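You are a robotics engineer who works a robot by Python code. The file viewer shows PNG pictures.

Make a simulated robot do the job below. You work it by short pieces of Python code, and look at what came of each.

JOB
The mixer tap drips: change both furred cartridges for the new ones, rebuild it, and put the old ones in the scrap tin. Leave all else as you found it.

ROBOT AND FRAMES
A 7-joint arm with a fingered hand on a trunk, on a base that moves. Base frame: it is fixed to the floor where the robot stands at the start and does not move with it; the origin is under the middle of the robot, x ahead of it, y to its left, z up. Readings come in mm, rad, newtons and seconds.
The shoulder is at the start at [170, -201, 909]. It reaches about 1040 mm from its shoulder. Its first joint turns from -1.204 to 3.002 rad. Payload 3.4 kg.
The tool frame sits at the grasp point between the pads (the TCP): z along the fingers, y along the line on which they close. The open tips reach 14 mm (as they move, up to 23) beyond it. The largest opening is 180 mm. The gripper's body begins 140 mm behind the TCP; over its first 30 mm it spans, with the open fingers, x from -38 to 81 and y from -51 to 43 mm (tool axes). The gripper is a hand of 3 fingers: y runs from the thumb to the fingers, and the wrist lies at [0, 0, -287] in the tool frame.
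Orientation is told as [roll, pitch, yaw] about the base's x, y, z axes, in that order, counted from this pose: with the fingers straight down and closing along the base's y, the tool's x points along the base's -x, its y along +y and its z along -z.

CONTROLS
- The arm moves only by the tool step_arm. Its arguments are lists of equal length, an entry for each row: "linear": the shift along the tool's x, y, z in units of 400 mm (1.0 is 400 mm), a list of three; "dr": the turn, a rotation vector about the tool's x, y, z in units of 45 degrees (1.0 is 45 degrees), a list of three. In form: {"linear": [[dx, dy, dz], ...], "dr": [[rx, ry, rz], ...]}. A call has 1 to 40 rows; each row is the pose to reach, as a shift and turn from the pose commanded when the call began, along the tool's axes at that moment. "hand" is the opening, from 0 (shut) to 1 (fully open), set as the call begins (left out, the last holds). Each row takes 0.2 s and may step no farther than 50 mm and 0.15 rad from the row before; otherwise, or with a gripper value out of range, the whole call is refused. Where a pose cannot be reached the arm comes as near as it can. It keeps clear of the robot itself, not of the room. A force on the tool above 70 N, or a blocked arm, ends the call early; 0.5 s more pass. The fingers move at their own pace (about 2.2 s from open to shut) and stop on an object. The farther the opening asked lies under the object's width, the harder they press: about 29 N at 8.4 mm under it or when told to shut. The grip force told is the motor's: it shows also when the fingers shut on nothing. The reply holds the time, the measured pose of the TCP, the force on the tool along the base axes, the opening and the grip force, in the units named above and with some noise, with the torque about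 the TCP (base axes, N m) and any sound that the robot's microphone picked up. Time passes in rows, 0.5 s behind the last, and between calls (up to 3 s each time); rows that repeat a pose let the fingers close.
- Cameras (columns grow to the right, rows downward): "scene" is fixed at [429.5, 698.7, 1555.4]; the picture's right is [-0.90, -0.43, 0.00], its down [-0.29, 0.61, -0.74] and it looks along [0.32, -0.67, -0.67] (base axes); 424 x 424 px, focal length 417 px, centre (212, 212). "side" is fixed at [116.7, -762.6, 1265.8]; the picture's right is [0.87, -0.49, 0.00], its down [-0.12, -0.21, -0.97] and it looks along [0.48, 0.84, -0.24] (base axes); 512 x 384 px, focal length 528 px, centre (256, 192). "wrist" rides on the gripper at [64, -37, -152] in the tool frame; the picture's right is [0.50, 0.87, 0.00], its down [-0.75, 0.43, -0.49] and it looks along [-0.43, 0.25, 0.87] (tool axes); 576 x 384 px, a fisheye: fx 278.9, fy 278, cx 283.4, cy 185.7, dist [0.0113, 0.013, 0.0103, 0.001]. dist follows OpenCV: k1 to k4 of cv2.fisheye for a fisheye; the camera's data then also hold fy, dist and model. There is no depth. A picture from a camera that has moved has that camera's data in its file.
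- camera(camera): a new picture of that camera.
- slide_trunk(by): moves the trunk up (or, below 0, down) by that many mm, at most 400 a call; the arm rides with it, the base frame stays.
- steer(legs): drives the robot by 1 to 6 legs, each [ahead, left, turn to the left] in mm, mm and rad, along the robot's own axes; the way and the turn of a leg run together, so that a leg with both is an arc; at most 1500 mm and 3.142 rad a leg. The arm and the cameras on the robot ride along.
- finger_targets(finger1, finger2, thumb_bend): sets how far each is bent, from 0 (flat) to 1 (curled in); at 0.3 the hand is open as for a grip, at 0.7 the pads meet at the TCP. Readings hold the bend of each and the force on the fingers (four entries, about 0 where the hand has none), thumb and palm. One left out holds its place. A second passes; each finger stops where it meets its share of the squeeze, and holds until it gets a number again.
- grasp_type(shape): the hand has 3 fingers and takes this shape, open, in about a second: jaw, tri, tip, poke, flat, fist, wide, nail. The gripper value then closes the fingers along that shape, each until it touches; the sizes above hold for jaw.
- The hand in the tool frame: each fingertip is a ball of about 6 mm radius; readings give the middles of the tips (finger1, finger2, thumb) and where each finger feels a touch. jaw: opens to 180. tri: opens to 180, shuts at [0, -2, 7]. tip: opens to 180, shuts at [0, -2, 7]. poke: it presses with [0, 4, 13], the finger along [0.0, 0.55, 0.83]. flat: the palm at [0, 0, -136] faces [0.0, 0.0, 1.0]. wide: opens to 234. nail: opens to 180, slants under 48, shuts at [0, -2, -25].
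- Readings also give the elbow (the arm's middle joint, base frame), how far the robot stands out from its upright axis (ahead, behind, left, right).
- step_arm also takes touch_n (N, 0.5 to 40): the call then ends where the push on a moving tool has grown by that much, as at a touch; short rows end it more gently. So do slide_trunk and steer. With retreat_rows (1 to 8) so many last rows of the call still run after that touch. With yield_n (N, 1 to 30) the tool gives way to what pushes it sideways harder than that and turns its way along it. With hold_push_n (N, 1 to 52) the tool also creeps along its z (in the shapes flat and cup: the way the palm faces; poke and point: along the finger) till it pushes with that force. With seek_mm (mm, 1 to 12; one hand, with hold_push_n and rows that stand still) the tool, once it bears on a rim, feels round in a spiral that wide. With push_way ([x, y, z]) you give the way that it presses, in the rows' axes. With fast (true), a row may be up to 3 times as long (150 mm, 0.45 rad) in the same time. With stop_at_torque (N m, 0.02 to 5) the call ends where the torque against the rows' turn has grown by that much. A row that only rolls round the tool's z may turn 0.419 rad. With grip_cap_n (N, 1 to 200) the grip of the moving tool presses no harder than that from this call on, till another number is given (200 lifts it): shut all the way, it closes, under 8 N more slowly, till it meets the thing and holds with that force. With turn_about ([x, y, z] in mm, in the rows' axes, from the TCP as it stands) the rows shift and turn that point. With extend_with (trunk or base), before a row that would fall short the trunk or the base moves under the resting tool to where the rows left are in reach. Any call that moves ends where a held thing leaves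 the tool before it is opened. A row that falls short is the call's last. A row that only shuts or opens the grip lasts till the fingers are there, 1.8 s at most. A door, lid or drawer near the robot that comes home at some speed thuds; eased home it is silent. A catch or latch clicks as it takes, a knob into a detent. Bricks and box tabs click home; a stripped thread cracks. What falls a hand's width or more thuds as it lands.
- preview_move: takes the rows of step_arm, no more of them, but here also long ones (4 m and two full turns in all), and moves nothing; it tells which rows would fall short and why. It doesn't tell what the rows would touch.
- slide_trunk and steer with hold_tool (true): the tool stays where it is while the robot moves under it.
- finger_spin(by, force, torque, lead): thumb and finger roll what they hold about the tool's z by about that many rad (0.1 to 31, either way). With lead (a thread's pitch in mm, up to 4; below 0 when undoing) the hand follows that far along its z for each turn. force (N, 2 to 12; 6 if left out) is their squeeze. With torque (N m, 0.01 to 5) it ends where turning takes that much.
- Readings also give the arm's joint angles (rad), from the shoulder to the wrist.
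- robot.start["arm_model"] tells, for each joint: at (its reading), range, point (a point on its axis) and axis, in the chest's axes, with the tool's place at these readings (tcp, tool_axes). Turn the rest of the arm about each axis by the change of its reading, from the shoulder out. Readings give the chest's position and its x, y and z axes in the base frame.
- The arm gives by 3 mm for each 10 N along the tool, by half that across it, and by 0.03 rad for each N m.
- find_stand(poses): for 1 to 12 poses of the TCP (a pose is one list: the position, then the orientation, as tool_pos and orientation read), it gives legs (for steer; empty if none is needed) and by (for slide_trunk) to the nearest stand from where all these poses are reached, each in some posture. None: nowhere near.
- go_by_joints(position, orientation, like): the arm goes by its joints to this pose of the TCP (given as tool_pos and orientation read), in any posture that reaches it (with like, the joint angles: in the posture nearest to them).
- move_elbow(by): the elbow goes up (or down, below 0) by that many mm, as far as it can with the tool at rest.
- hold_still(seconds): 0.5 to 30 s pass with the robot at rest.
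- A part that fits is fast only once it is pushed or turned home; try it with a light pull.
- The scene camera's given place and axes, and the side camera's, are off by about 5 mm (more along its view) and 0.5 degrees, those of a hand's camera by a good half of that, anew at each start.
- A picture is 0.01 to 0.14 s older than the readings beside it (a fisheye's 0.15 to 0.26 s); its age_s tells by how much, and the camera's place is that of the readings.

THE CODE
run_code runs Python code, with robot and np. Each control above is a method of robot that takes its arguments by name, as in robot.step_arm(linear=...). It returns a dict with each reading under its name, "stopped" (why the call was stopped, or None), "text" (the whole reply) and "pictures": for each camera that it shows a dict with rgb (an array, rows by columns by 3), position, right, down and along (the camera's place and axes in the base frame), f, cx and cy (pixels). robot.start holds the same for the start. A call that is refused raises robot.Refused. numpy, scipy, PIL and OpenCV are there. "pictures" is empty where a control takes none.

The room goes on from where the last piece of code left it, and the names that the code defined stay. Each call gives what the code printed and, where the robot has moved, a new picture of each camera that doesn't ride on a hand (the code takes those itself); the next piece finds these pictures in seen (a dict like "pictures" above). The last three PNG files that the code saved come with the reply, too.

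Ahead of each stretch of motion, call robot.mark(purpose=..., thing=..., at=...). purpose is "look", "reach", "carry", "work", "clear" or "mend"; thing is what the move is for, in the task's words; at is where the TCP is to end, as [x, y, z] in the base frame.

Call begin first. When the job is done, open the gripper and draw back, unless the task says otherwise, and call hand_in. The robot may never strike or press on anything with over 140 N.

Request:
begin()

```text
The code runs in /workdir/runs/start0.
t: 0.0
tool_pos: [373.0, 240.5, 1060.2]
orientation: [0.001, 0.0, 0.0]
ft_force: [0.2, -0.2, -0.2]
torque: [-0.02, -0.01, -0.01]
width: 179.9
grip_force: 0.0
shape: jaw
bend: [0.3, 0.3, 0.3]
finger forces: [0.0, 0.0, 0.0, 0.1, 0.1, 0.0]
fingertips: [[82.8, 48.0, 6.2], [-82.6, 48.8, 6.9], [-0.5, -95.9, 7.2]]
joint angles: [2.883, -0.25, -0.942, 1.346, 2.29, -2.009, 0.44]
elbow: [416.6, -78.6, 1181.7]
trunk travel left (down, up): [-25.0, 517.0]
robot x, y, heading: [-0.7, 4.1, -0.003]
stands out: [550.0, 274.0, 297.0, 273.0]
chest position: [157.3, -0.3, 917.8]
chest axes: [[0.8582, 0.0003, -0.5133], [0.0, 1.0, 0.0005], [0.5133, -0.0004, 0.8582]]
at 0 s; pictures: scene, side
```

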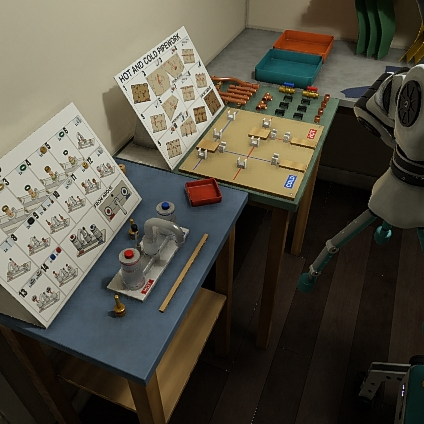

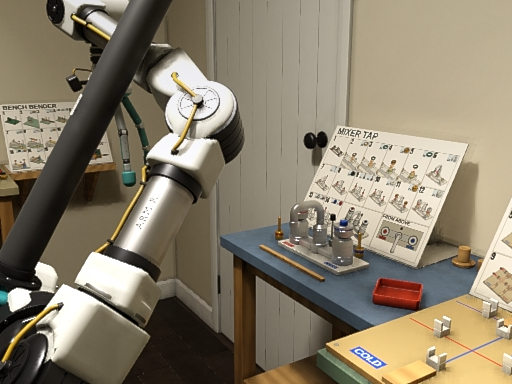

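```python
from PIL import Image
import json
def sv(rgb,name,crop=None,s=3):
    im=Image.fromarray(np.asarray(rgb).astype(np.uint8))
    if crop: im=im.crop(crop)
    im=im.resize((int(im.width*s),int(im.height*s)),Image.LANCZOS)
    im.save(name)
print(robot.start.keys())
print(robot.start['arm_model'])
P=robot.start['pictures']
for k in P: print(k,{a:b for a,b in P[k].items() if a!='rgb'})
w=robot.camera(camera='wrist')
print(w.keys())
pw=w['pictures']['wrist']
print({a:b for a,b in pw.items() if a!='rgb'})
sv(pw['rgb'],'w.png',s=2)
sv(P['scene']['rgb'],'sc.png',(0,90,260,350),4)
sv(P['side']['rgb'],'si.png',(240,110,490,320),4)
```

```text
dict_keys(['stopped', 'text', 't', 'tool_pos', 'orientation', 'ft_force', 'torque', 'width', 'grip_force', 'shape', 'bend', 'finger forces', 'fingertips', 'joint angles', 'elbow', 'trunk travel left (down, up)', 'robot x, y, heading', 'stands out', 'chest position', 'chest axes', 'pictures', 'arm_model'])
{'at': [2.88328, -0.24941, -0.94195, 1.3453, 2.29057, -2.00905, 0.43965], 'range': [[-1.15192, 2.96706], [-0.40143, 2.56563], [-2.56563, 2.56563], [0.03491, 2.51327], [-2.86234, 2.86234], [-2.00713, 2.00713], [-3.00197, 3.00197]], 'point': [[15.0, -125.6, -1.2], [14.9, -200.5, -1.2], [42.9, -172.0, 107.1], [88.4, -80.2, 358.3], [37.9, 15.0, 406.7], [-43.4, 241.1, 477.6], [-14.9, 241.1, 430.5]], 'axis': [[-0.0003, -1.0, 0.0004], [0.9682, -0.0004, -0.2501], [0.2424, 0.2472, 0.9382], [-0.7468, -0.5697, 0.3431], [-0.5494, 0.8192, 0.1645], [0.7741, 0.4249, 0.4692], [0.5179, 0.0011, -0.8554]], 'slides': [False, False, False, False, False, False, False], 'tcp': [105.4, 241.4, 231.9], 'tool_axes': [[-0.8554, 0.0007, -0.5179], [0.0, 1.0, 0.0013], [0.5179, 0.0011, -0.8554]]}
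scene {'position': array([ 429.5,  698.7, 1555.4]), 'right': array([-0.9036, -0.4284,  0.    ]), 'down': array([-0.2889,  0.6094, -0.7384]), 'along': array([ 0.3163, -0.6672, -0.6744]), 'f': 416.8, 'cx': 212.0, 'cy': 212.0, 'age_s': 0.114}
wrist {'position': array([ 307.9,  202.1, 1212.7]), 'right': array([-0.499 ,  0.8666,  0.0032]), 'down': array([0.7542, 0.4325, 0.4942]), 'along': array([ 0.4269,  0.249 , -0.8694]), 'f': 278.9, 'cx': 283.4, 'cy': 185.7, 'fy': 278.0, 'dist': array([0.0113, 0.013 , 0.0103, 0.001 ]), 'model': 'fisheye', 'age_s': 0.203}
side {'position': array([ 116.7, -762.6, 1265.8]), 'right': array([ 0.8689, -0.4949,  0.    ]), 'down': array([-0.1179, -0.207 , -0.9712]), 'along': array([ 0.4807,  0.8439, -0.2383]), 'f': 527.5, 'cx': 256.0, 'cy': 192.0, 'age_s': 0.11}
dict_keys(['stopped', 'text', 'taken', 'pictures'])
{'position': array([ 307.9,  202.1, 1212.7]), 'right': array([-0.499 ,  0.8666,  0.0032]), 'down': array([0.7542, 0.4325, 0.4942]), 'along': array([ 0.4269,  0.249 , -0.8694]), 'f': 278.9, 'cx': 283.4, 'cy': 185.7, 'fy': 278.0, 'dist': array([0.0113, 0.013 , 0.0103, 0.001 ]), 'model': 'fisheye', 'age_s': 0.203}
at 0 s; pictures: w.png, sc.png, si.png
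```

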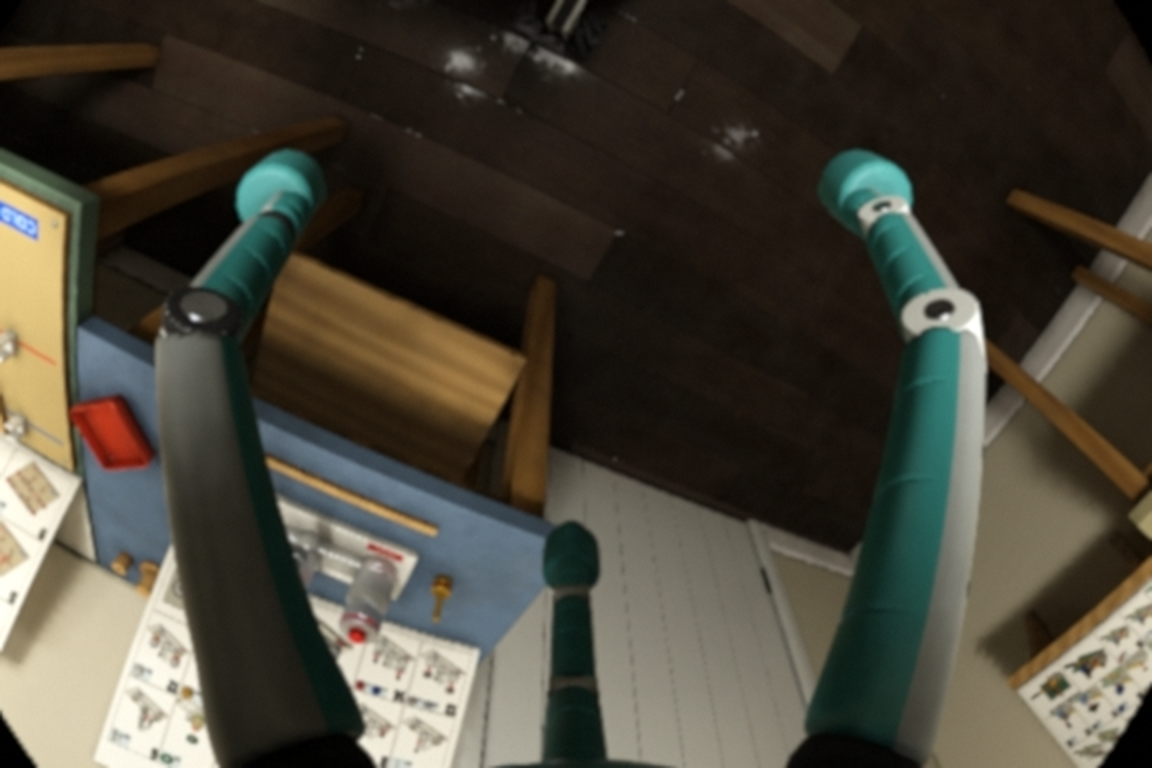

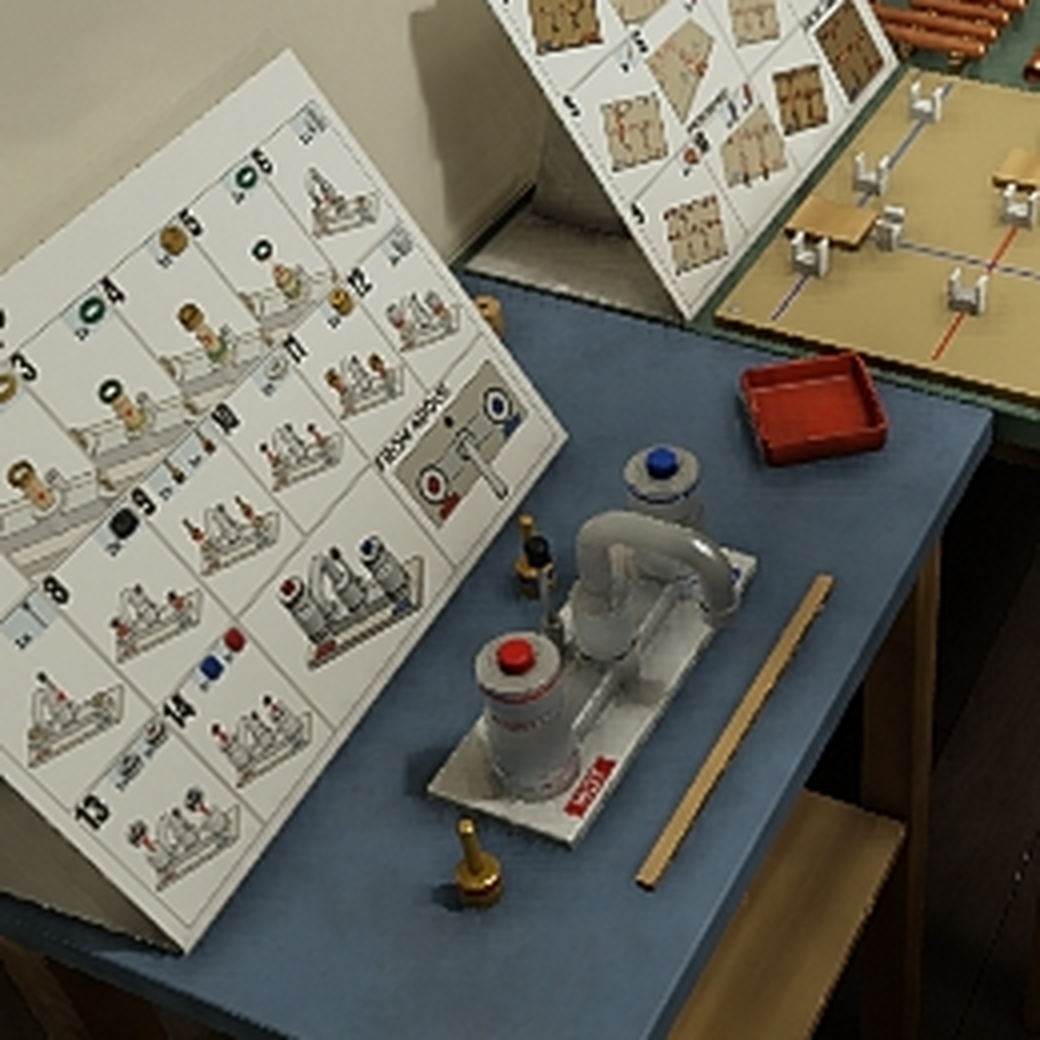

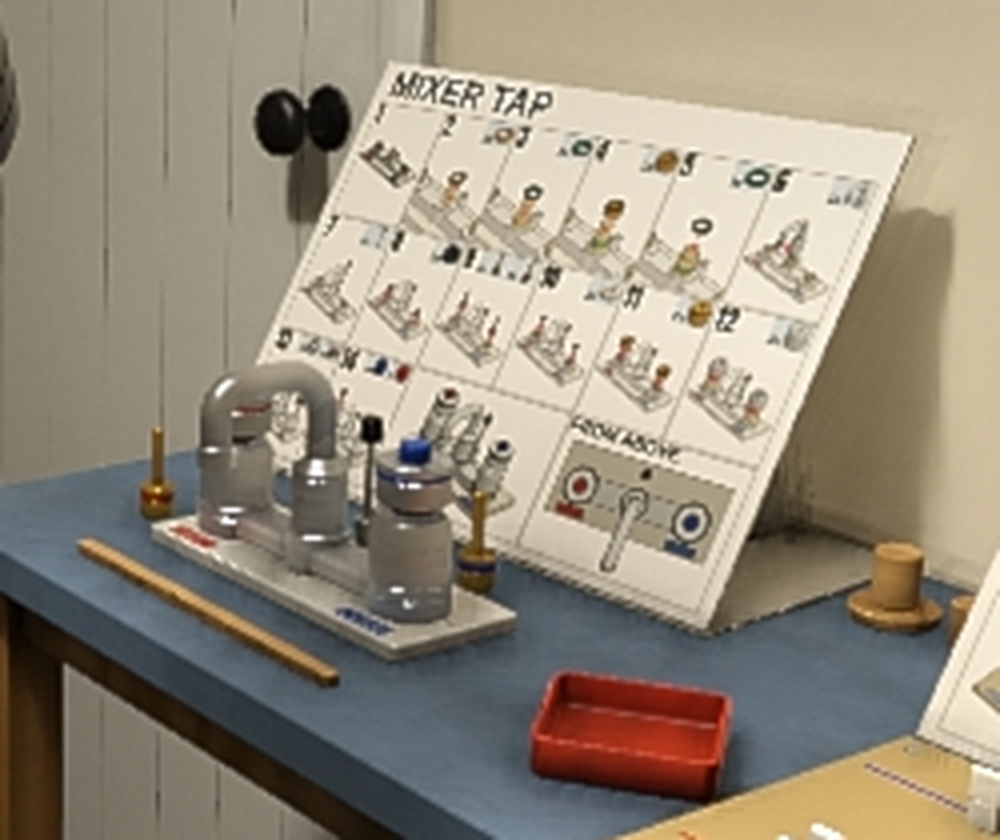

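```python
import cv2
def grab(cam,n=1):
    ims=[]
    for i in range(n):
        p=robot.camera(camera=cam)['pictures'][cam]
        ims.append(p['rgb'].astype(np.float32))
    p=dict(p); p['rgb']=np.mean(ims,0); p['all']=ims
    return p
S0=grab('scene',16); D0=grab('side',16); W0=grab('wrist',8)
print(np.std(S0['all'],0).mean(),np.std(D0['all'],0).mean(),np.std(W0['all'],0).mean())
sv(S0['rgb'],'sc.png',(90,170,230,330),7)
sv(D0['rgb'],'si.png',(260,185,390,290),9)
sv(D0['rgb'],'si2.png',(300,120,475,275),7)
```

```text
0.7241298 0.72174853 3.1512141
at 0 s; pictures: sc.png, si.png, si2.png
```

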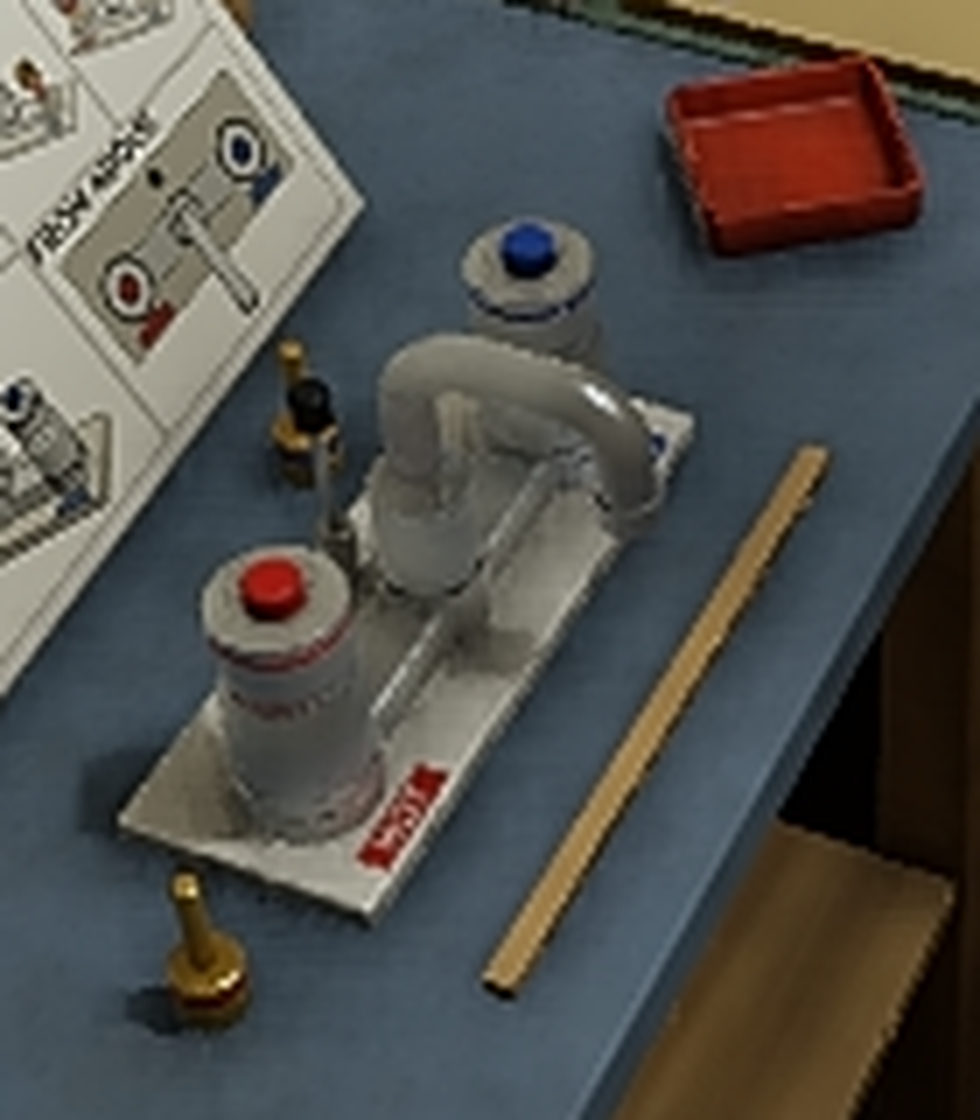

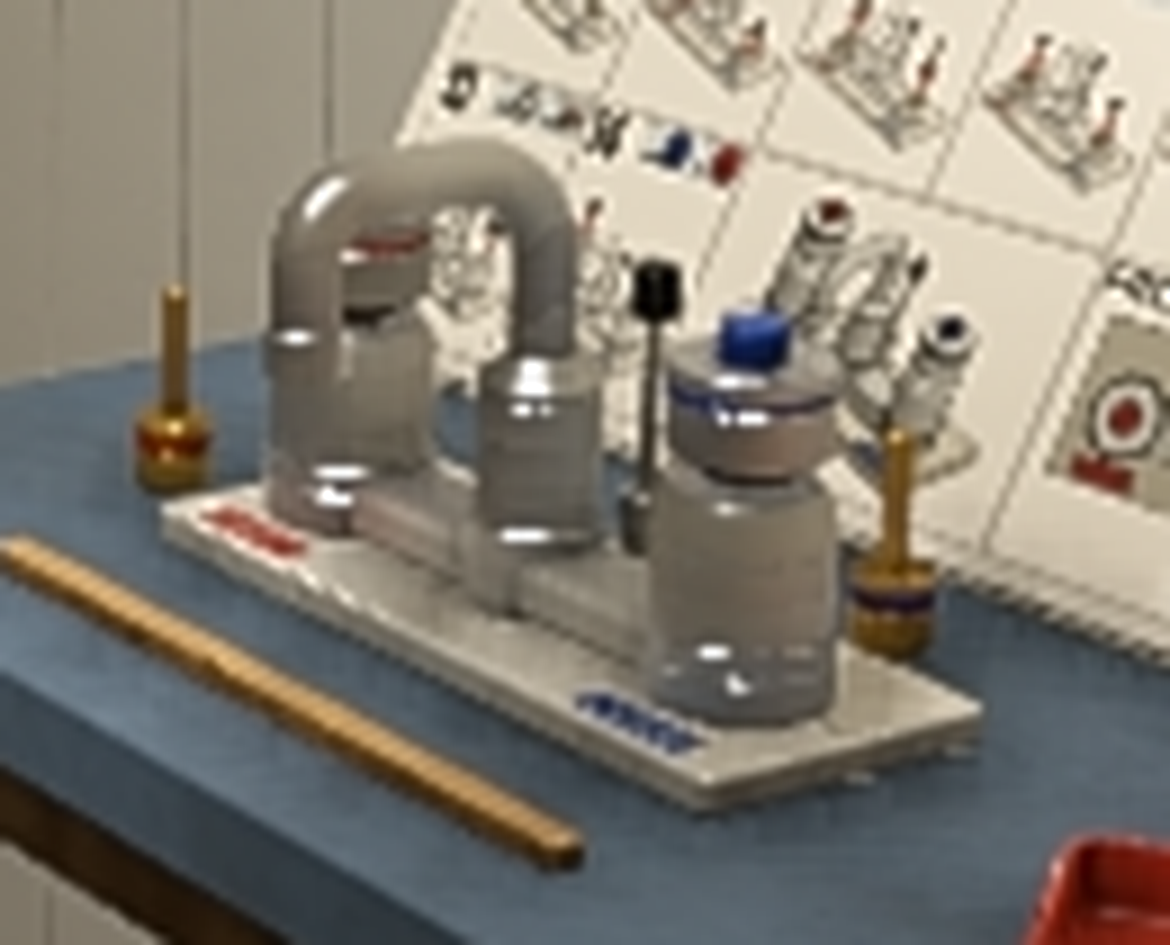

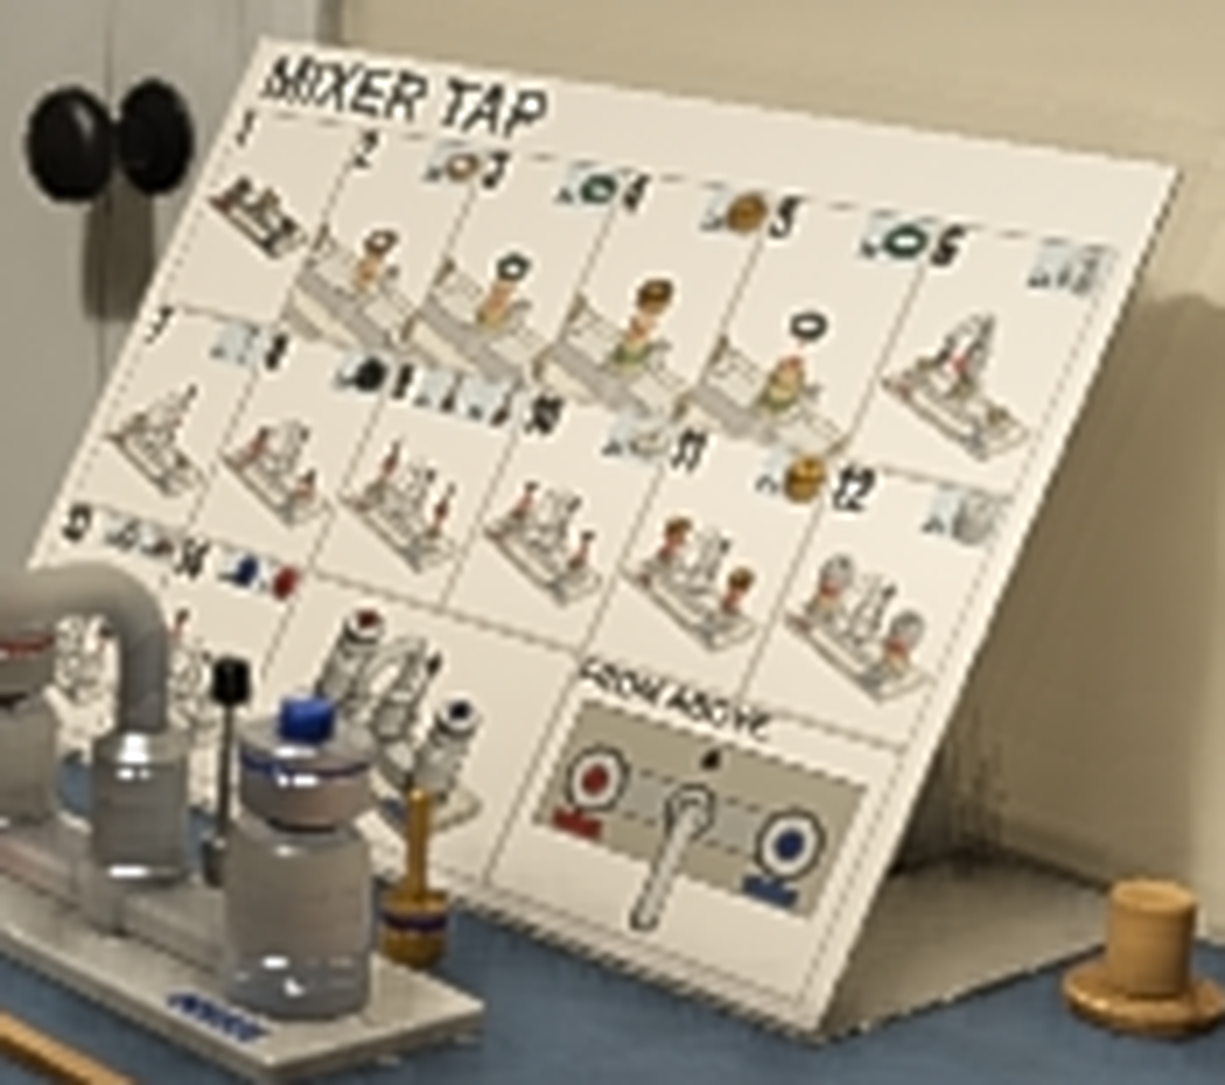

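```python
from scipy.spatial.transform import Rotation as Rot
np.set_printoptions(precision=2,suppress=True,linewidth=160)
def ray(p,u,v):
    if p.get('model')=='fisheye':
        x=(u-p['cx'])/p['f']; y=(v-p['cy'])/p['fy']; td=np.hypot(x,y); t=td; k=p['dist']
        for i in range(20):
            t=td/(1+k[0]*t**2+k[1]*t**4+k[2]*t**6+k[3]*t**8)
        s=np.sin(t)/max(td,1e-9)
        d=x*s*p['right']+y*s*p['down']+np.cos(t)*p['along']
    else:
        d=(u-p['cx'])/p['f']*p['right']+(v-p['cy'])/p['f']*p['down']+p['along']
    return np.array(p['position'],float),d/np.linalg.norm(d)
def proj(p,X):
    d=np.asarray(X,float)-p['position']; x,y,z=d@p['right'],d@p['down'],d@p['along']
    if p.get('model')=='fisheye':
        r=np.hypot(x,y); t=np.arctan2(r,z); k=p['dist']; td=t*(1+k[0]*t**2+k[1]*t**4+k[2]*t**6+k[3]*t**8)
        return np.stack([p['cx']+p['f']*td*x/r,p['cy']+p['fy']*td*y/r],-1)
    return np.stack([p['cx']+p['f']*x/z,p['cy']+p['f']*y/z],-1)
def tri(*rs):
    A=np.zeros((3,3));b=np.zeros(3)
    for o,d in rs:
        M=np.eye(3)-np.outer(d,d);A+=M;b+=M@o
    X=np.linalg.solve(A,b)
    return X,[round(float(np.linalg.norm(np.cross(X-o,d))),1) for o,d in rs]
def onz(r,z):
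    o,d=r; return o+d*(z-o[2])/d[2]
sc=lambda x,y: ray(S0,90+x/7,170+y/7)
si=lambda x,y: ray(D0,260+x/9,185+y/9)
pts={'bluecap':((528,240),(755,322)),'newhot':((185,882),(174,290)),'newcold':((290,348),(897,433)),'knob':((310,390),(657,265)),
'pl_fh':((368,912),(163,505)),'pl_fc':((695,415),(705,785)),'st1':((500,982),(12,545)),'st2':((815,452),(568,845)),
'newhot_sh':((205,962),(174,422)),'newcold_sh':((305,425),(895,570)),'handle_c':((528,268),(755,362))}
for k,(a,b) in pts.items(): print(k,*tri(sc(*a),si(*b)))
si2=lambda x,y: ray(D0,300+x/7,120+y/7)
sc4=lambda x,y: ray(S0,x/4,90+y/4)
si4=lambda x,y: ray(D0,240+x/4,110+y/4)
print('board BR',*tri(sc4(567,437),si2(820,1040)))
print('board TR',*tri(sc4(289,48),si2(1178,170)))
for a,b in [((742,372),(728,697)),((860,354),(718,762)),((886,428),(533,738)),((766,446),(562,675))]:
    print('tin?',*tri(sc4(*a),si4(*b)))
```

```text
bluecap [829.71 101.67 930.07] [0.2, 0.2]
newhot [810.08 333.65 881.56] [0.2, 0.2]
newcold [906.52 135.78 879.62] [0.1, 0.1]
knob [862.51 182.04 919.36] [0.3, 0.3]
pl_fh [781.66 293.44 833.99] [0.1, 0.1]
pl_fc [791.2   64.79 831.89] [1.1, 1.1]
st1 [735.01 295.79 829.97] [0.4, 0.4]
st2 [747.02  59.41 827.85] [1.0, 1.0]
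newhot_sh [810.53 333.35 842.27] [0.4, 0.4]
newcold_sh [906.99 134.74 842.17] [0.3, 0.3]
handle_c [830.46 102.64 919.1 ] [0.8, 0.8]
board BR [965.84   9.53 823.69] [0.3, 0.3]
board TR [1114.11   25.23 1085.56] [1.9, 1.9]
tin? [880.9  -83.6  840.87] [0.3, 0.3]
tin? [ 816.83 -136.64  842.07] [1.1, 1.1]
tin? [766.23 -71.39 840.74] [0.9, 0.9]
tin? [829.87 -21.61 840.61] [0.7, 0.7]
at 0 s; pictures: none, as the robot has not moved
```

```python
def ortho(p,z,x0,x1,y0,y1,s=2):
    xs=np.arange(x1,x0,-1/s); ys=np.arange(y1,y0,-1/s)
    Y,X=np.meshgrid(ys,xs); Pn=np.stack([X,Y,np.full_like(X,z)],-1)
    uv=proj(p,Pn).astype(np.float32)-(0.0 if p.get('model')=='fisheye' else 0.5)
    im=cv2.remap(np.clip(p['rgb'],0,255).astype(np.uint8),uv[...,0],uv[...,1],cv2.INTER_CUBIC)
    im=np.ascontiguousarray(im)
    st=50 if s<4 else 10
    for x in range(int(np.ceil(x0/st)*st),int(x1),st):
        r=int((x1-x)*s); cv2.line(im,(0,r),(12,r),(255,255,0),1); cv2.putText(im,str(x),(14,r+4),0,0.4,(255,255,0),1)
    for y in range(int(np.ceil(y0/st)*st),int(y1),st):
        c=int((y1-y)*s); cv2.line(im,(c,0),(c,12),(255,255,0),1); cv2.putText(im,str(y),(c-12,24),0,0.4,(255,255,0),1)
    return im
Image.fromarray(ortho(S0,822,600,1200,-300,600,1.3)).save('o1.png')
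Image.fromarray(ortho(D0,822,600,1200,-300,600,1.3)).save('o2.png')
poses=[[824,252,1050,0,0,-1.05],[824,252,860,0,0,-1.05],[830,102,1050,0,0,0],[830,102,860,0,0,0],[820,-80,850,0,0,0],[906,135,860,0,0,0],[880,420,830,0,0,-1.05],[740,420,830,0,0,-1.05],[900,-30,830,0,0,0],[900,200,1100,0,-0.5,-0.5]]
r=robot.find_stand(poses=poses); print(r['text'])
```

```text
legs: [[300.0, 225.0, 0.0]]
by: 100.0
at 0 s; pictures: scene, side, o1.png, o2.png
```

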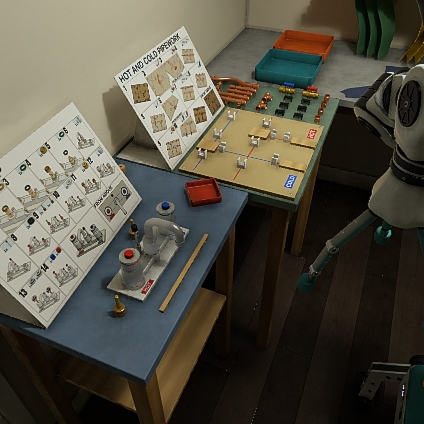

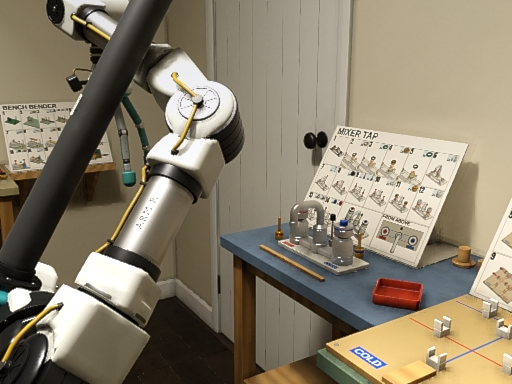

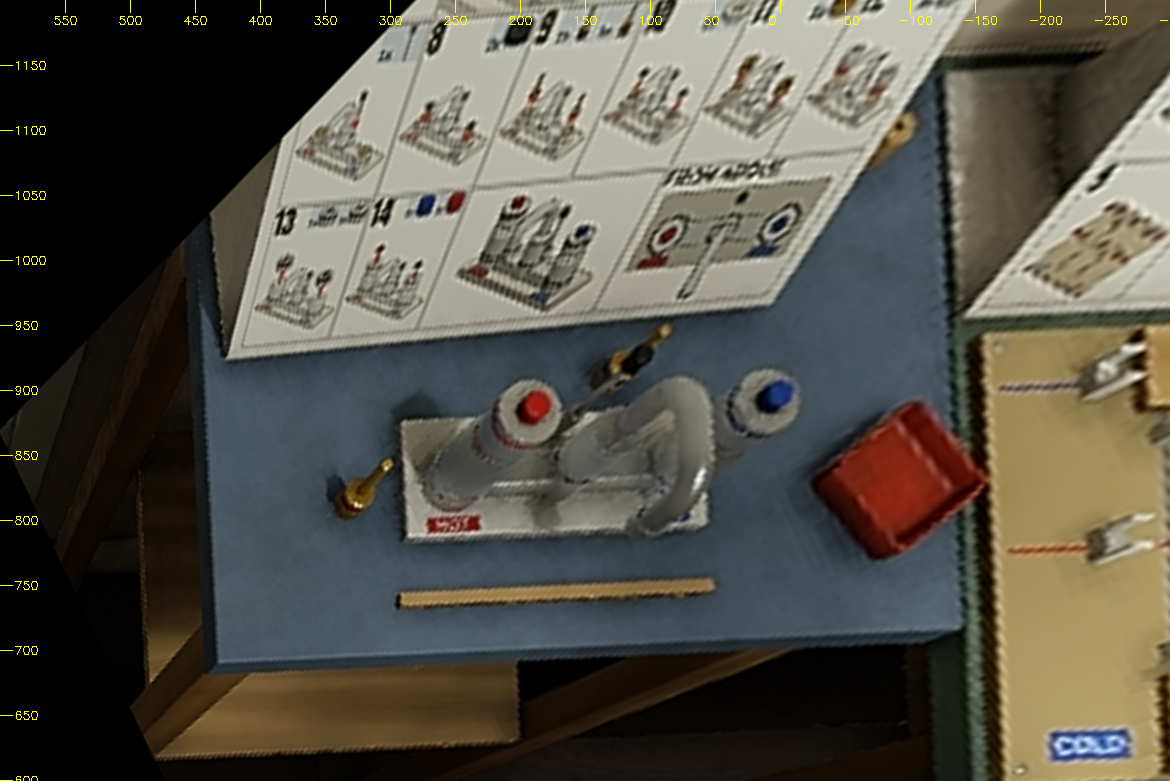

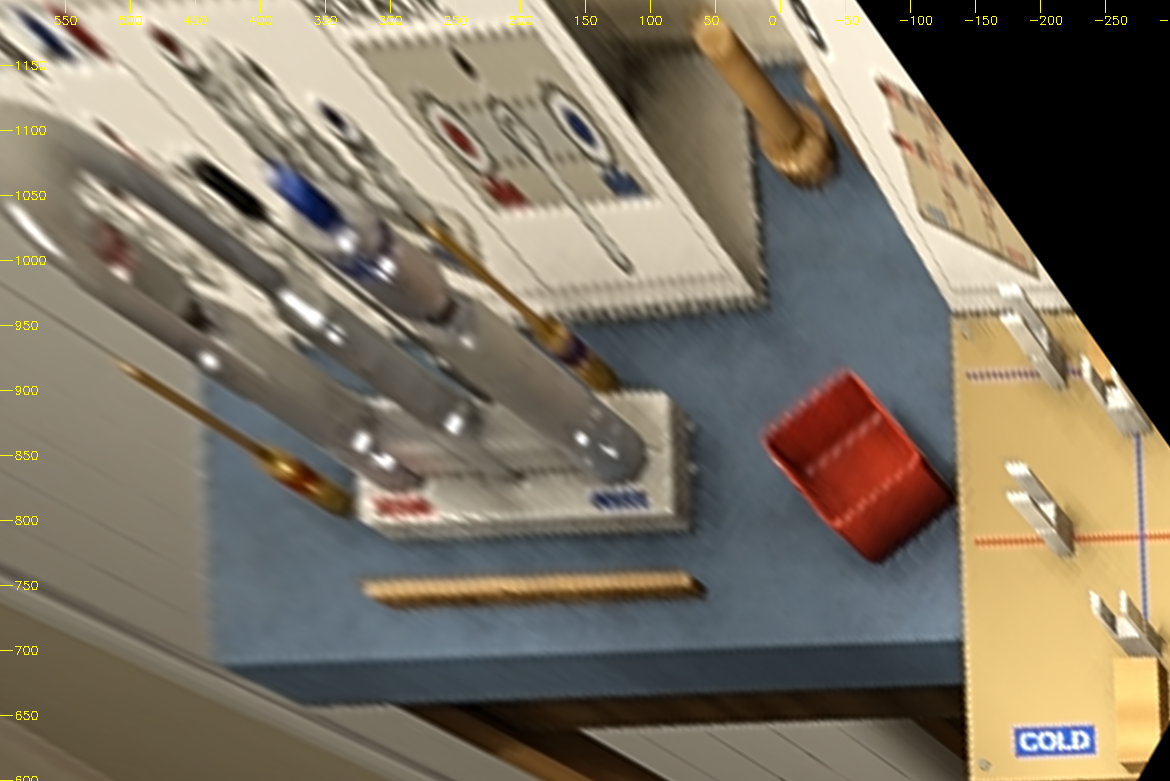

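```python
from scipy.optimize import least_squares
AM=robot.start['arm_model']
q0=np.array(AM['at']); RG=np.array(AM['range']); PT=np.array(AM['point']); AX=np.array(AM['axis']); AX/=np.linalg.norm(AX,axis=1)[:,None]
R0=np.diag([-1.,1,-1])
def Rof(rpy): return Rot.from_euler('xyz',rpy).as_matrix()@R0
def fk(q,cp,ca):
    R=np.eye(3);t=np.zeros(3);pts=[]
    for i in range(7):
        pts.append(R@PT[i]+t)
        Ri=Rot.from_rotvec(AX[i]*(q[i]-q0[i])).as_matrix()
        t=R@(PT[i]-Ri@PT[i])+t; R=R@Ri
    C=np.array(ca).T
    return C@(R@np.array(AM['tcp'])+t)+cp, C@R@np.array(AM['tool_axes']).T, (C@np.array(pts).T).T+cp
st=robot.start
print(fk(q0,np.array(st['chest position']),st['chest axes']))
def ik(p,R,cp,ca,qs,w=3):
    mid=RG.mean(1);hw=(RG[:,1]-RG[:,0])/2
    def f(q):
        a,b,_=fk(q,cp,ca)
        return np.r_[a-p,300*Rot.from_matrix(b@R.T).as_rotvec(),w*((q-mid)/hw)**3]
    s=least_squares(f,np.clip(qs,RG[:,0]+1e-3,RG[:,1]-1e-3),bounds=(RG[:,0],RG[:,1]))
    return s.x,np.linalg.norm(s.fun[:6])
for bx,by,up,pitch in [(300,225,100,.54),(280,300,300,.54),(280,300,300,.3),(300,300,400,.2),(300,350,300,.3)]:
    ca=Rot.from_euler('y',pitch).as_matrix().T; cp=np.array([bx+290*np.sin(pitch),by,918+up])
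    print(bx,by,up,pitch); q=q0
    for ps in poses:
        q,e=ik(np.array(ps[:3]),Rof(ps[3:]),cp,ca,q)
        print('  ',ps,q,round(e,1),'marg',np.min(np.minimum(q-RG[:,0],RG[:,1]-q)).round(2),fk(q,cp,ca)[2][3].round())
```

```text
(array([ 366.79,  241.04, 1062.84]), array([[-1.  ,  0.  ,  0.01],
       [ 0.  ,  1.  ,  0.  ],
       [-0.01,  0.  , -1.  ]]), array([[ 169.56, -125.9 ,  909.01],
       [ 169.47, -200.8 ,  909.02],
       [ 249.09, -172.33,  987.61],
       [ 417.08,  -80.62, 1179.88],
       [ 398.58,   14.55, 1247.38],
       [ 365.21,  240.6 , 1350.07],
       [ 365.49,  240.62, 1295.02]]))
300 225 100 0.54
   [824, 252, 1050, 0, 0, -1.05] [ 2.67  0.38 -1.26  1.86  2.26 -1.86  1.15] 0.0 marg 0.15 [ 767.  -90. 1216.]
   [824, 252, 860, 0, 0, -1.05] [ 2.43  0.45 -1.46  2.21  1.95 -1.59  1.25] 0.0 marg 0.31 [ 802. -115. 1127.]
   [830, 102, 1050, 0, 0, 0] [ 2.69  0.74 -1.28  2.    2.3  -1.95 -0.09] 0.0 marg 0.06 [ 711. -211. 1187.]
   [830, 102, 860, 0, 0, 0] [ 2.42  0.86 -1.45  2.36  1.97 -1.67 -0.04] 0.0 marg 0.15 [ 722. -246. 1098.]
   [820, -80, 850, 0, 0, 0] [ 2.27  1.33 -1.31  2.39  1.91 -1.82 -0.47] 0.1 marg 0.13 [ 581. -342. 1038.]
   [906, 135, 860, 0, 0, 0] [ 2.41  0.71 -1.53  2.11  1.9  -1.66 -0.14] 0.0 marg 0.35 [ 760. -201. 1106.]
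   [880, 420, 830, 0, 0, -1.05] [ 2.37  0.   -1.54  1.71  1.84 -1.57  1.19] 0.0 marg 0.41 [ 833.   55. 1110.]
   [740, 420, 830, 0, 0, -1.05] [ 2.41 -0.02 -1.47  2.05  1.88 -1.52  1.56] 0.0 marg 0.39 [ 827.   62. 1126.]
   [900, -30, 830, 0, 0, 0] [ 2.32  1.1  -1.5   2.2   1.81 -1.72 -0.45] 0.0 marg 0.28 [ 660. -303. 1056.]
   [900, 200, 1100, 0, -0.5, -0.5] [ 2.85  0.38 -1.42  1.94  1.94 -1.94  0.49] 0.0 marg 0.07 [ 730.  -88. 1263.]
280 300 300 0.54
   [824, 252, 1050, 0, 0, -1.05] [ 2.41  0.65 -1.49  2.27  1.93 -1.62  1.12] 0.0 marg 0.25 [ 751. -108. 1310.]
   [824, 252, 860, 0, 0, -1.05] [ 2.06  0.65 -1.72  2.32  1.42 -1.46  1.16] 0.0 marg 0.19 [ 766. -109. 1190.]
   [830, 102, 1050, 0, 0, 0] [ 2.38  1.04 -1.46  2.34  1.92 -1.72 -0.23] 0.0 marg 0.17 [ 655. -216. 1273.]
   [830, 102, 860, 0, 0, 0] [ 1.95  1.06 -1.61  2.4   1.39 -1.51 -0.23] 0.1 marg 0.12 [ 654. -221. 1175.]
   [820, -80, 850, 0, 0, 0] [ 1.58  1.45 -1.25  2.3   1.4  -1.46 -0.73] 0.0 marg 0.22 [ 513. -279. 1180.]
   [906, 135, 860, 0, 0, 0] [ 2.01  0.88 -1.64  2.15  1.44 -1.48 -0.29] 0.0 marg 0.36 [ 711. -176. 1182.]
   [880, 420, 830, 0, 0, -1.05] [ 2.03  0.18 -1.73  1.86  1.44 -1.42  1.17] 0.0 marg 0.58 [ 824.   60. 1174.]
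   [740, 420, 830, 0, 0, -1.05] [ 2.04  0.17 -1.8   2.22  1.37 -1.42  1.56] 0.0 marg 0.29 [ 825.   66. 1176.]
   [900, -30, 830, 0, 0, 0] [ 1.81  1.2  -1.48  2.1   1.38 -1.46 -0.67] 0.0 marg 0.42 [ 605. -247. 1162.]
   [900, 200, 1100, 0, -0.5, -0.5] [ 2.57  0.63 -1.64  2.37  1.58 -1.75  0.62] 0.1 marg 0.14 [ 737. -100. 1357.]
280 300 300 0.3
   [824, 252, 1050, 0, 0, -1.05] [ 2.24  0.6  -1.63  2.09  1.91 -1.55  0.95] 0.0 marg 0.43 [ 693.  -92. 1332.]
   [824, 252, 860, 0, 0, -1.05] [ 1.85  0.61 -1.75  2.14  1.46 -1.42  1.01] 0.0 marg 0.38 [ 713.  -95. 1203.]
   [830, 102, 1050, 0, 0, 0] [ 2.23  0.95 -1.64  2.15  1.88 -1.65 -0.36] 0.0 marg 0.36 [ 614. -194. 1301.]
   [830, 102, 860, 0, 0, 0] [ 1.78  0.97 -1.66  2.2   1.43 -1.47 -0.33] 0.0 marg 0.31 [ 622. -200. 1189.]
   [820, -80, 850, 0, 0, 0] [ 1.57  1.31 -1.45  2.11  1.42 -1.47 -0.77] 0.0 marg 0.4 [ 504. -265. 1178.]
   [906, 135, 860, 0, 0, 0] [ 1.82  0.78 -1.68  1.93  1.49 -1.45 -0.41] 0.0 marg 0.56 [ 675. -148. 1194.]
   [880, 420, 830, 0, 0, -1.05] [ 1.79  0.14 -1.73  1.65  1.48 -1.41  1.  ] 0.0 marg 0.55 [ 763.   76. 1178.]
   [740, 420, 830, 0, 0, -1.05] [ 1.82  0.19 -1.8   2.07  1.41 -1.39  1.39] 0.0 marg 0.44 [ 763.   59. 1187.]
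   [900, -30, 830, 0, 0, 0] [ 1.66  1.07 -1.56  1.88  1.42 -1.44 -0.75] 0.0 marg 0.57 [ 589. -222. 1169.]
   [900, 200, 1100, 0, -0.5, -0.5] [ 2.38  0.59 -1.78  2.2   1.52 -1.63  0.49] 0.0 marg 0.31 [ 677.  -88. 1372.]
300 300 400 0.2
   [824, 252, 1050, 0, 0, -1.05] [ 1.97  0.6  -1.73  2.12  1.69 -1.45  0.98] 0.0 marg 0.39 [ 701.  -93. 1376.]
   [824, 252, 860, 0, 0, -1.05] [ 1.5   0.58 -1.74  2.02  1.23 -1.39  0.96] 0.0 marg 0.49 [ 698.  -86. 1220.]
   [830, 102, 1050, 0, 0, 0] [ 1.93  0.96 -1.7   2.19  1.66 -1.52 -0.35] 0.0 marg 0.32 [ 616. -198. 1351.]
   [830, 102, 860, 0, 0, 0] [ 1.4   0.92 -1.61  2.08  1.21 -1.39 -0.37] 0.0 marg 0.43 [ 614. -187. 1221.]
   [820, -80, 850, 0, 0, 0] [ 1.19  1.23 -1.38  1.99  1.25 -1.33 -0.79] 0.0 marg 0.52 [ 509. -252. 1233.]
   [906, 135, 860, 0, 0, 0] [ 1.48  0.73 -1.64  1.81  1.3  -1.38 -0.45] 0.0 marg 0.63 [ 666. -134. 1225.]
   [880, 420, 830, 0, 0, -1.05] [ 1.46  0.11 -1.71  1.5   1.27 -1.38  0.92] 0.0 marg 0.51 [ 739.   88. 1193.]
   [740, 420, 830, 0, 0, -1.05] [ 1.45  0.19 -1.82  1.94  1.17 -1.41  1.3 ] 0.0 marg 0.58 [ 735.   59. 1188.]
   [900, -30, 830, 0, 0, 0] [ 1.31  0.98 -1.48  1.74  1.27 -1.33 -0.79] 0.0 marg 0.68 [ 589. -203. 1212.]
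   [900, 200, 1100, 0, -0.5, -0.5] [ 2.1   0.58 -1.89  2.24  1.29 -1.56  0.58] 0.0 marg 0.27 [ 694.  -87. 1417.]
300 350 300 0.3
   [824, 252, 1050, 0, 0, -1.05] [ 2.25  0.75 -1.62  2.19  1.92 -1.58  0.92] 0.0 marg 0.32 [ 683.  -88. 1324.]
   [824, 252, 860, 0, 0, -1.05] [ 1.83  0.76 -1.73  2.24  1.44 -1.44  0.98] 0.0 marg 0.27 [ 701.  -92. 1197.]
   [830, 102, 1050, 0, 0, 0] [ 2.23  1.09 -1.61  2.21  1.87 -1.69 -0.43] 0.0 marg 0.3 [ 594. -176. 1285.]
   [830, 102, 860, 0, 0, 0] [ 1.73  1.11 -1.61  2.26  1.42 -1.48 -0.42] 0.0 marg 0.26 [ 597. -181. 1184.]
   [820, -80, 850, 0, 0, 0] [ 1.44  1.42 -1.32  2.1   1.43 -1.46 -0.89] 0.0 marg 0.41 [ 485. -226. 1183.]
   [906, 135, 860, 0, 0, 0] [ 1.79  0.91 -1.66  2.01  1.47 -1.46 -0.47] 0.0 marg 0.51 [ 659. -135. 1190.]
   [880, 420, 830, 0, 0, -1.05] [ 1.8   0.28 -1.75  1.82  1.46 -1.4   1.04] 0.0 marg 0.61 [ 777.   72. 1182.]
   [740, 420, 830, 0, 0, -1.05] [ 1.82  0.31 -1.82  2.23  1.37 -1.39  1.42] 0.0 marg 0.28 [ 774.   60. 1186.]
   [900, -30, 830, 0, 0, 0] [ 1.61  1.17 -1.51  1.9   1.42 -1.44 -0.84] 0.0 marg 0.57 [ 573. -193. 1169.]
   [900, 200, 1100, 0, -0.5, -0.5] [ 2.37  0.74 -1.76  2.31  1.51 -1.66  0.45] 0.0 marg 0.2 [ 670.  -86. 1356.]
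at 0 s; pictures: none, as the robot has not moved
```

```python
def tips(r):
    R=Rof(r['orientation']); return np.array(r['tool_pos'])+np.array(r['fingertips'])@R.T
def ann(p,pts,crop,s,name,off=None):
    if off is None: off=0.5 if p.get('model')=='fisheye' else 0.0
    im=Image.fromarray(np.clip(p['rgb'],0,255).astype(np.uint8)).crop(crop); im=im.resize((int(im.width*s),int(im.height*s)),Image.LANCZOS); a=np.array(im)
    for X in pts:
        X=np.asarray(X,float)
        uv=(proj(p,X)+off-np.array(crop[:2]))*s
        if X.ndim==1: cv2.drawMarker(a,tuple(int(round(t)) for t in uv),(255,0,255),cv2.MARKER_CROSS,12,1)
        else: cv2.polylines(a,[np.round(uv*16).astype(np.int32)],False,(0,255,0),1,cv2.LINE_AA,4)
    if name: Image.fromarray(a).save(name)
    return a
def circ(c,r,n=48):
    t=np.linspace(0,2*np.pi,n); return np.array(c)+np.stack([r*np.cos(t),r*np.sin(t),0*t],1)
T=tips(st); print(T)
ann(S0,list(T),(290,170,424,305),7,'a.png');ann(D0,list(T),(60,50,170,200),6,'b.png');ann(W0,list(T),(60,50,520,384),2.5,'c.png')
```

```text
[[ 290.2   288.51 1054.05]
 [ 455.6   289.31 1053.35]
 [ 373.5   144.61 1052.9 ]]
at 0 s; pictures: a.png, b.png, c.png
```

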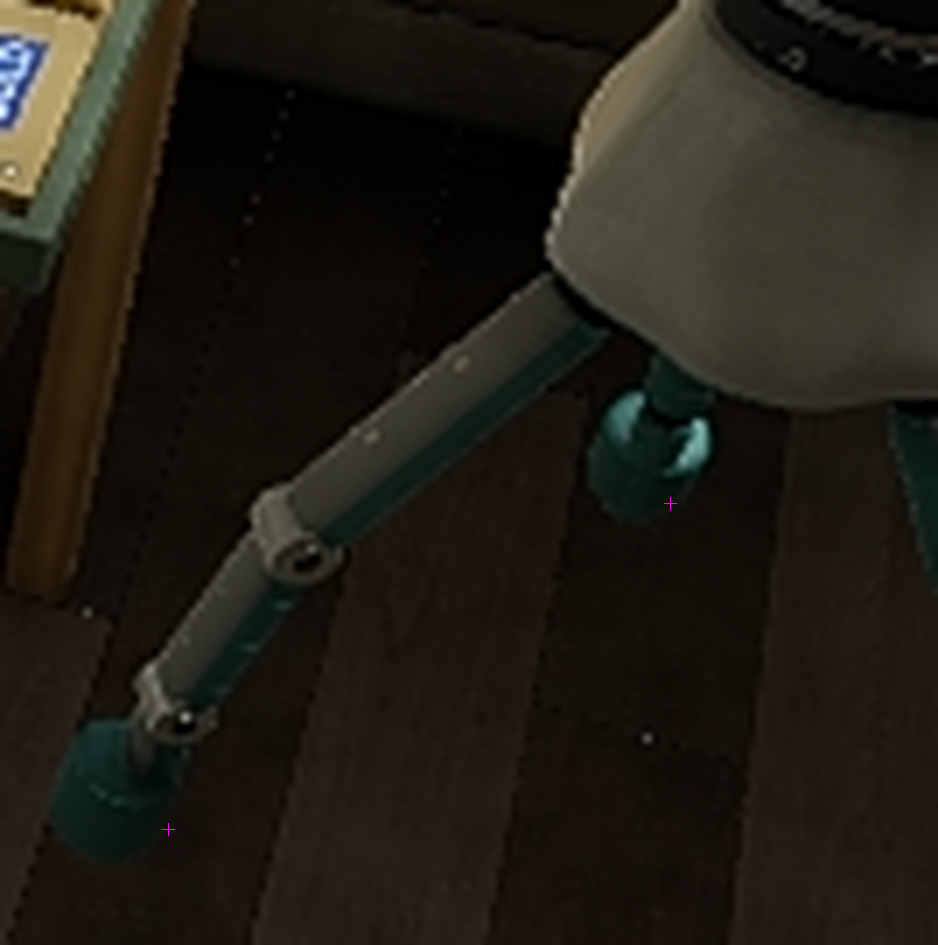

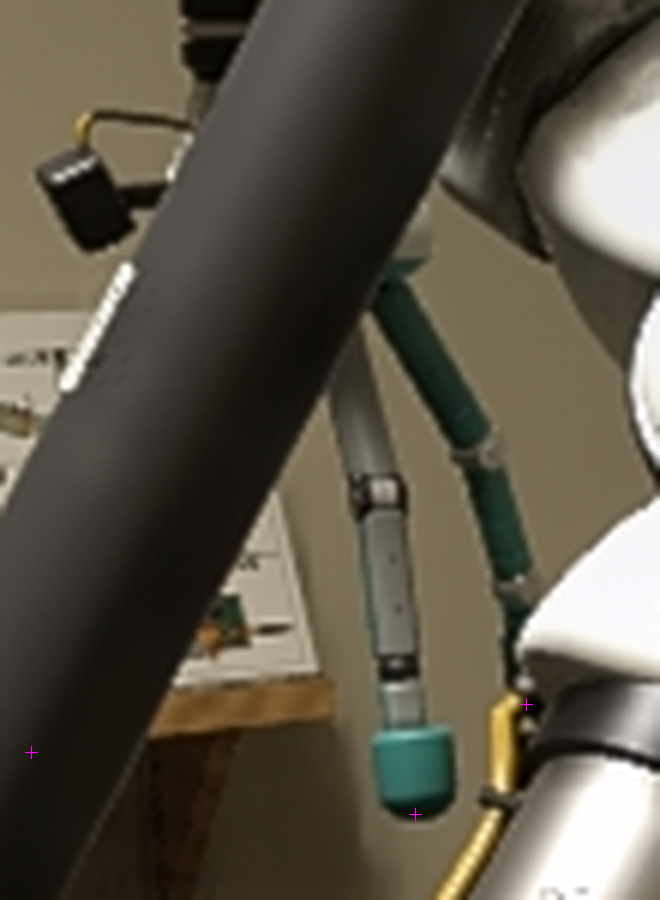

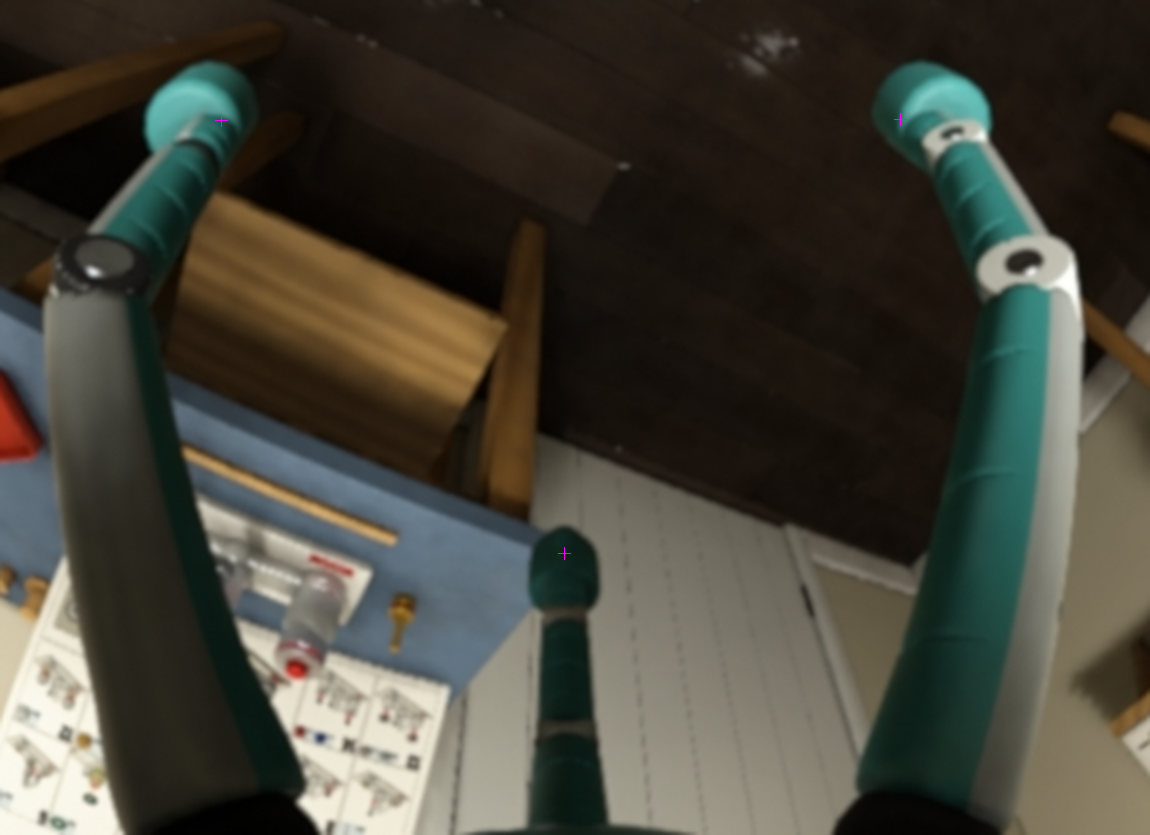

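```python
def show(r,extra=()):
    ks=['t','tool_pos','orientation','ft_force','torque','width','grip_force']+list(extra)
    print(' | '.join(f"{k}={r.get(k)}" for k in ks), '| STOP:',r['stopped'])
    known=set(st.keys())
    for k in r:
        if k not in known: print('   ',k,':',r[k])
robot.mark(purpose='reach',thing='the mixer tap',at=[633,530,1060])
r=robot.slide_trunk(by=300,hold_tool=True); print(r['text'])
r=robot.steer(legs=[[260,290,0]]); print(r['text'])
```

```text
t: 5.2
tool_pos: [372.2, 239.5, 1059.4]
orientation: [0.001, 0.001, 0.0]
ft_force: [0.0, 0.6, 0.2]
torque: [0.0, -0.02, 0.01]
width: 179.9
grip_force: 0.1
shape: jaw
bend: [0.3, 0.3, 0.3]
finger forces: [0.1, 0.1, 0.1, 0.0, 0.0, 0.0]
fingertips: [[82.8, 48.0, 6.2], [-82.6, 48.8, 6.9], [-0.5, -95.9, 7.2]]
joint angles: [2.026, -0.11, -1.536, 1.777, 1.96, -1.48, 0.304]
elbow: [383.4, -129.0, 1365.0]
trunk travel left (down, up): [-325.0, 217.0]
robot x, y, heading: [-0.7, 4.1, -0.003]
stands out: [466.0, 274.0, 297.0, 267.0]
chest position: [18.6, -0.1, 1218.2]
chest axes: [[0.9985, 0.0, -0.0551], [0.0, 1.0, 0.0007], [0.0551, -0.0007, 0.9985]]
t: 8.2
tool_pos: [627.2, 541.1, 1062.0]
orientation: [0.001, 0.002, 0.011]
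ft_force: [-0.2, -0.3, -0.8]
torque: [-0.03, -0.01, -0.01]
width: 179.9
grip_force: 0.1
shape: jaw
bend: [0.3, 0.3, 0.3]
finger forces: [0.0, 0.0, 0.0, 0.0, 0.0, 0.0]
fingertips: [[82.8, 48.0, 6.2], [-82.6, 48.8, 6.9], [-0.5, -95.9, 7.2]]
joint angles: [2.028, -0.11, -1.534, 1.775, 1.962, -1.482, 0.304]
elbow: [644.2, 174.3, 1370.7]
trunk travel left (down, up): [-325.0, 218.0]
robot x, y, heading: [258.8, 298.3, 0.017]
stands out: [466.0, 277.0, 297.0, 269.0]
chest position: [276.5, 295.8, 1218.4]
chest axes: [[0.9984, 0.0103, -0.0553], [-0.0102, 0.9999, 0.0007], [0.0553, -0.0002, 0.9985]]
at 8 s; pictures: scene, side
```

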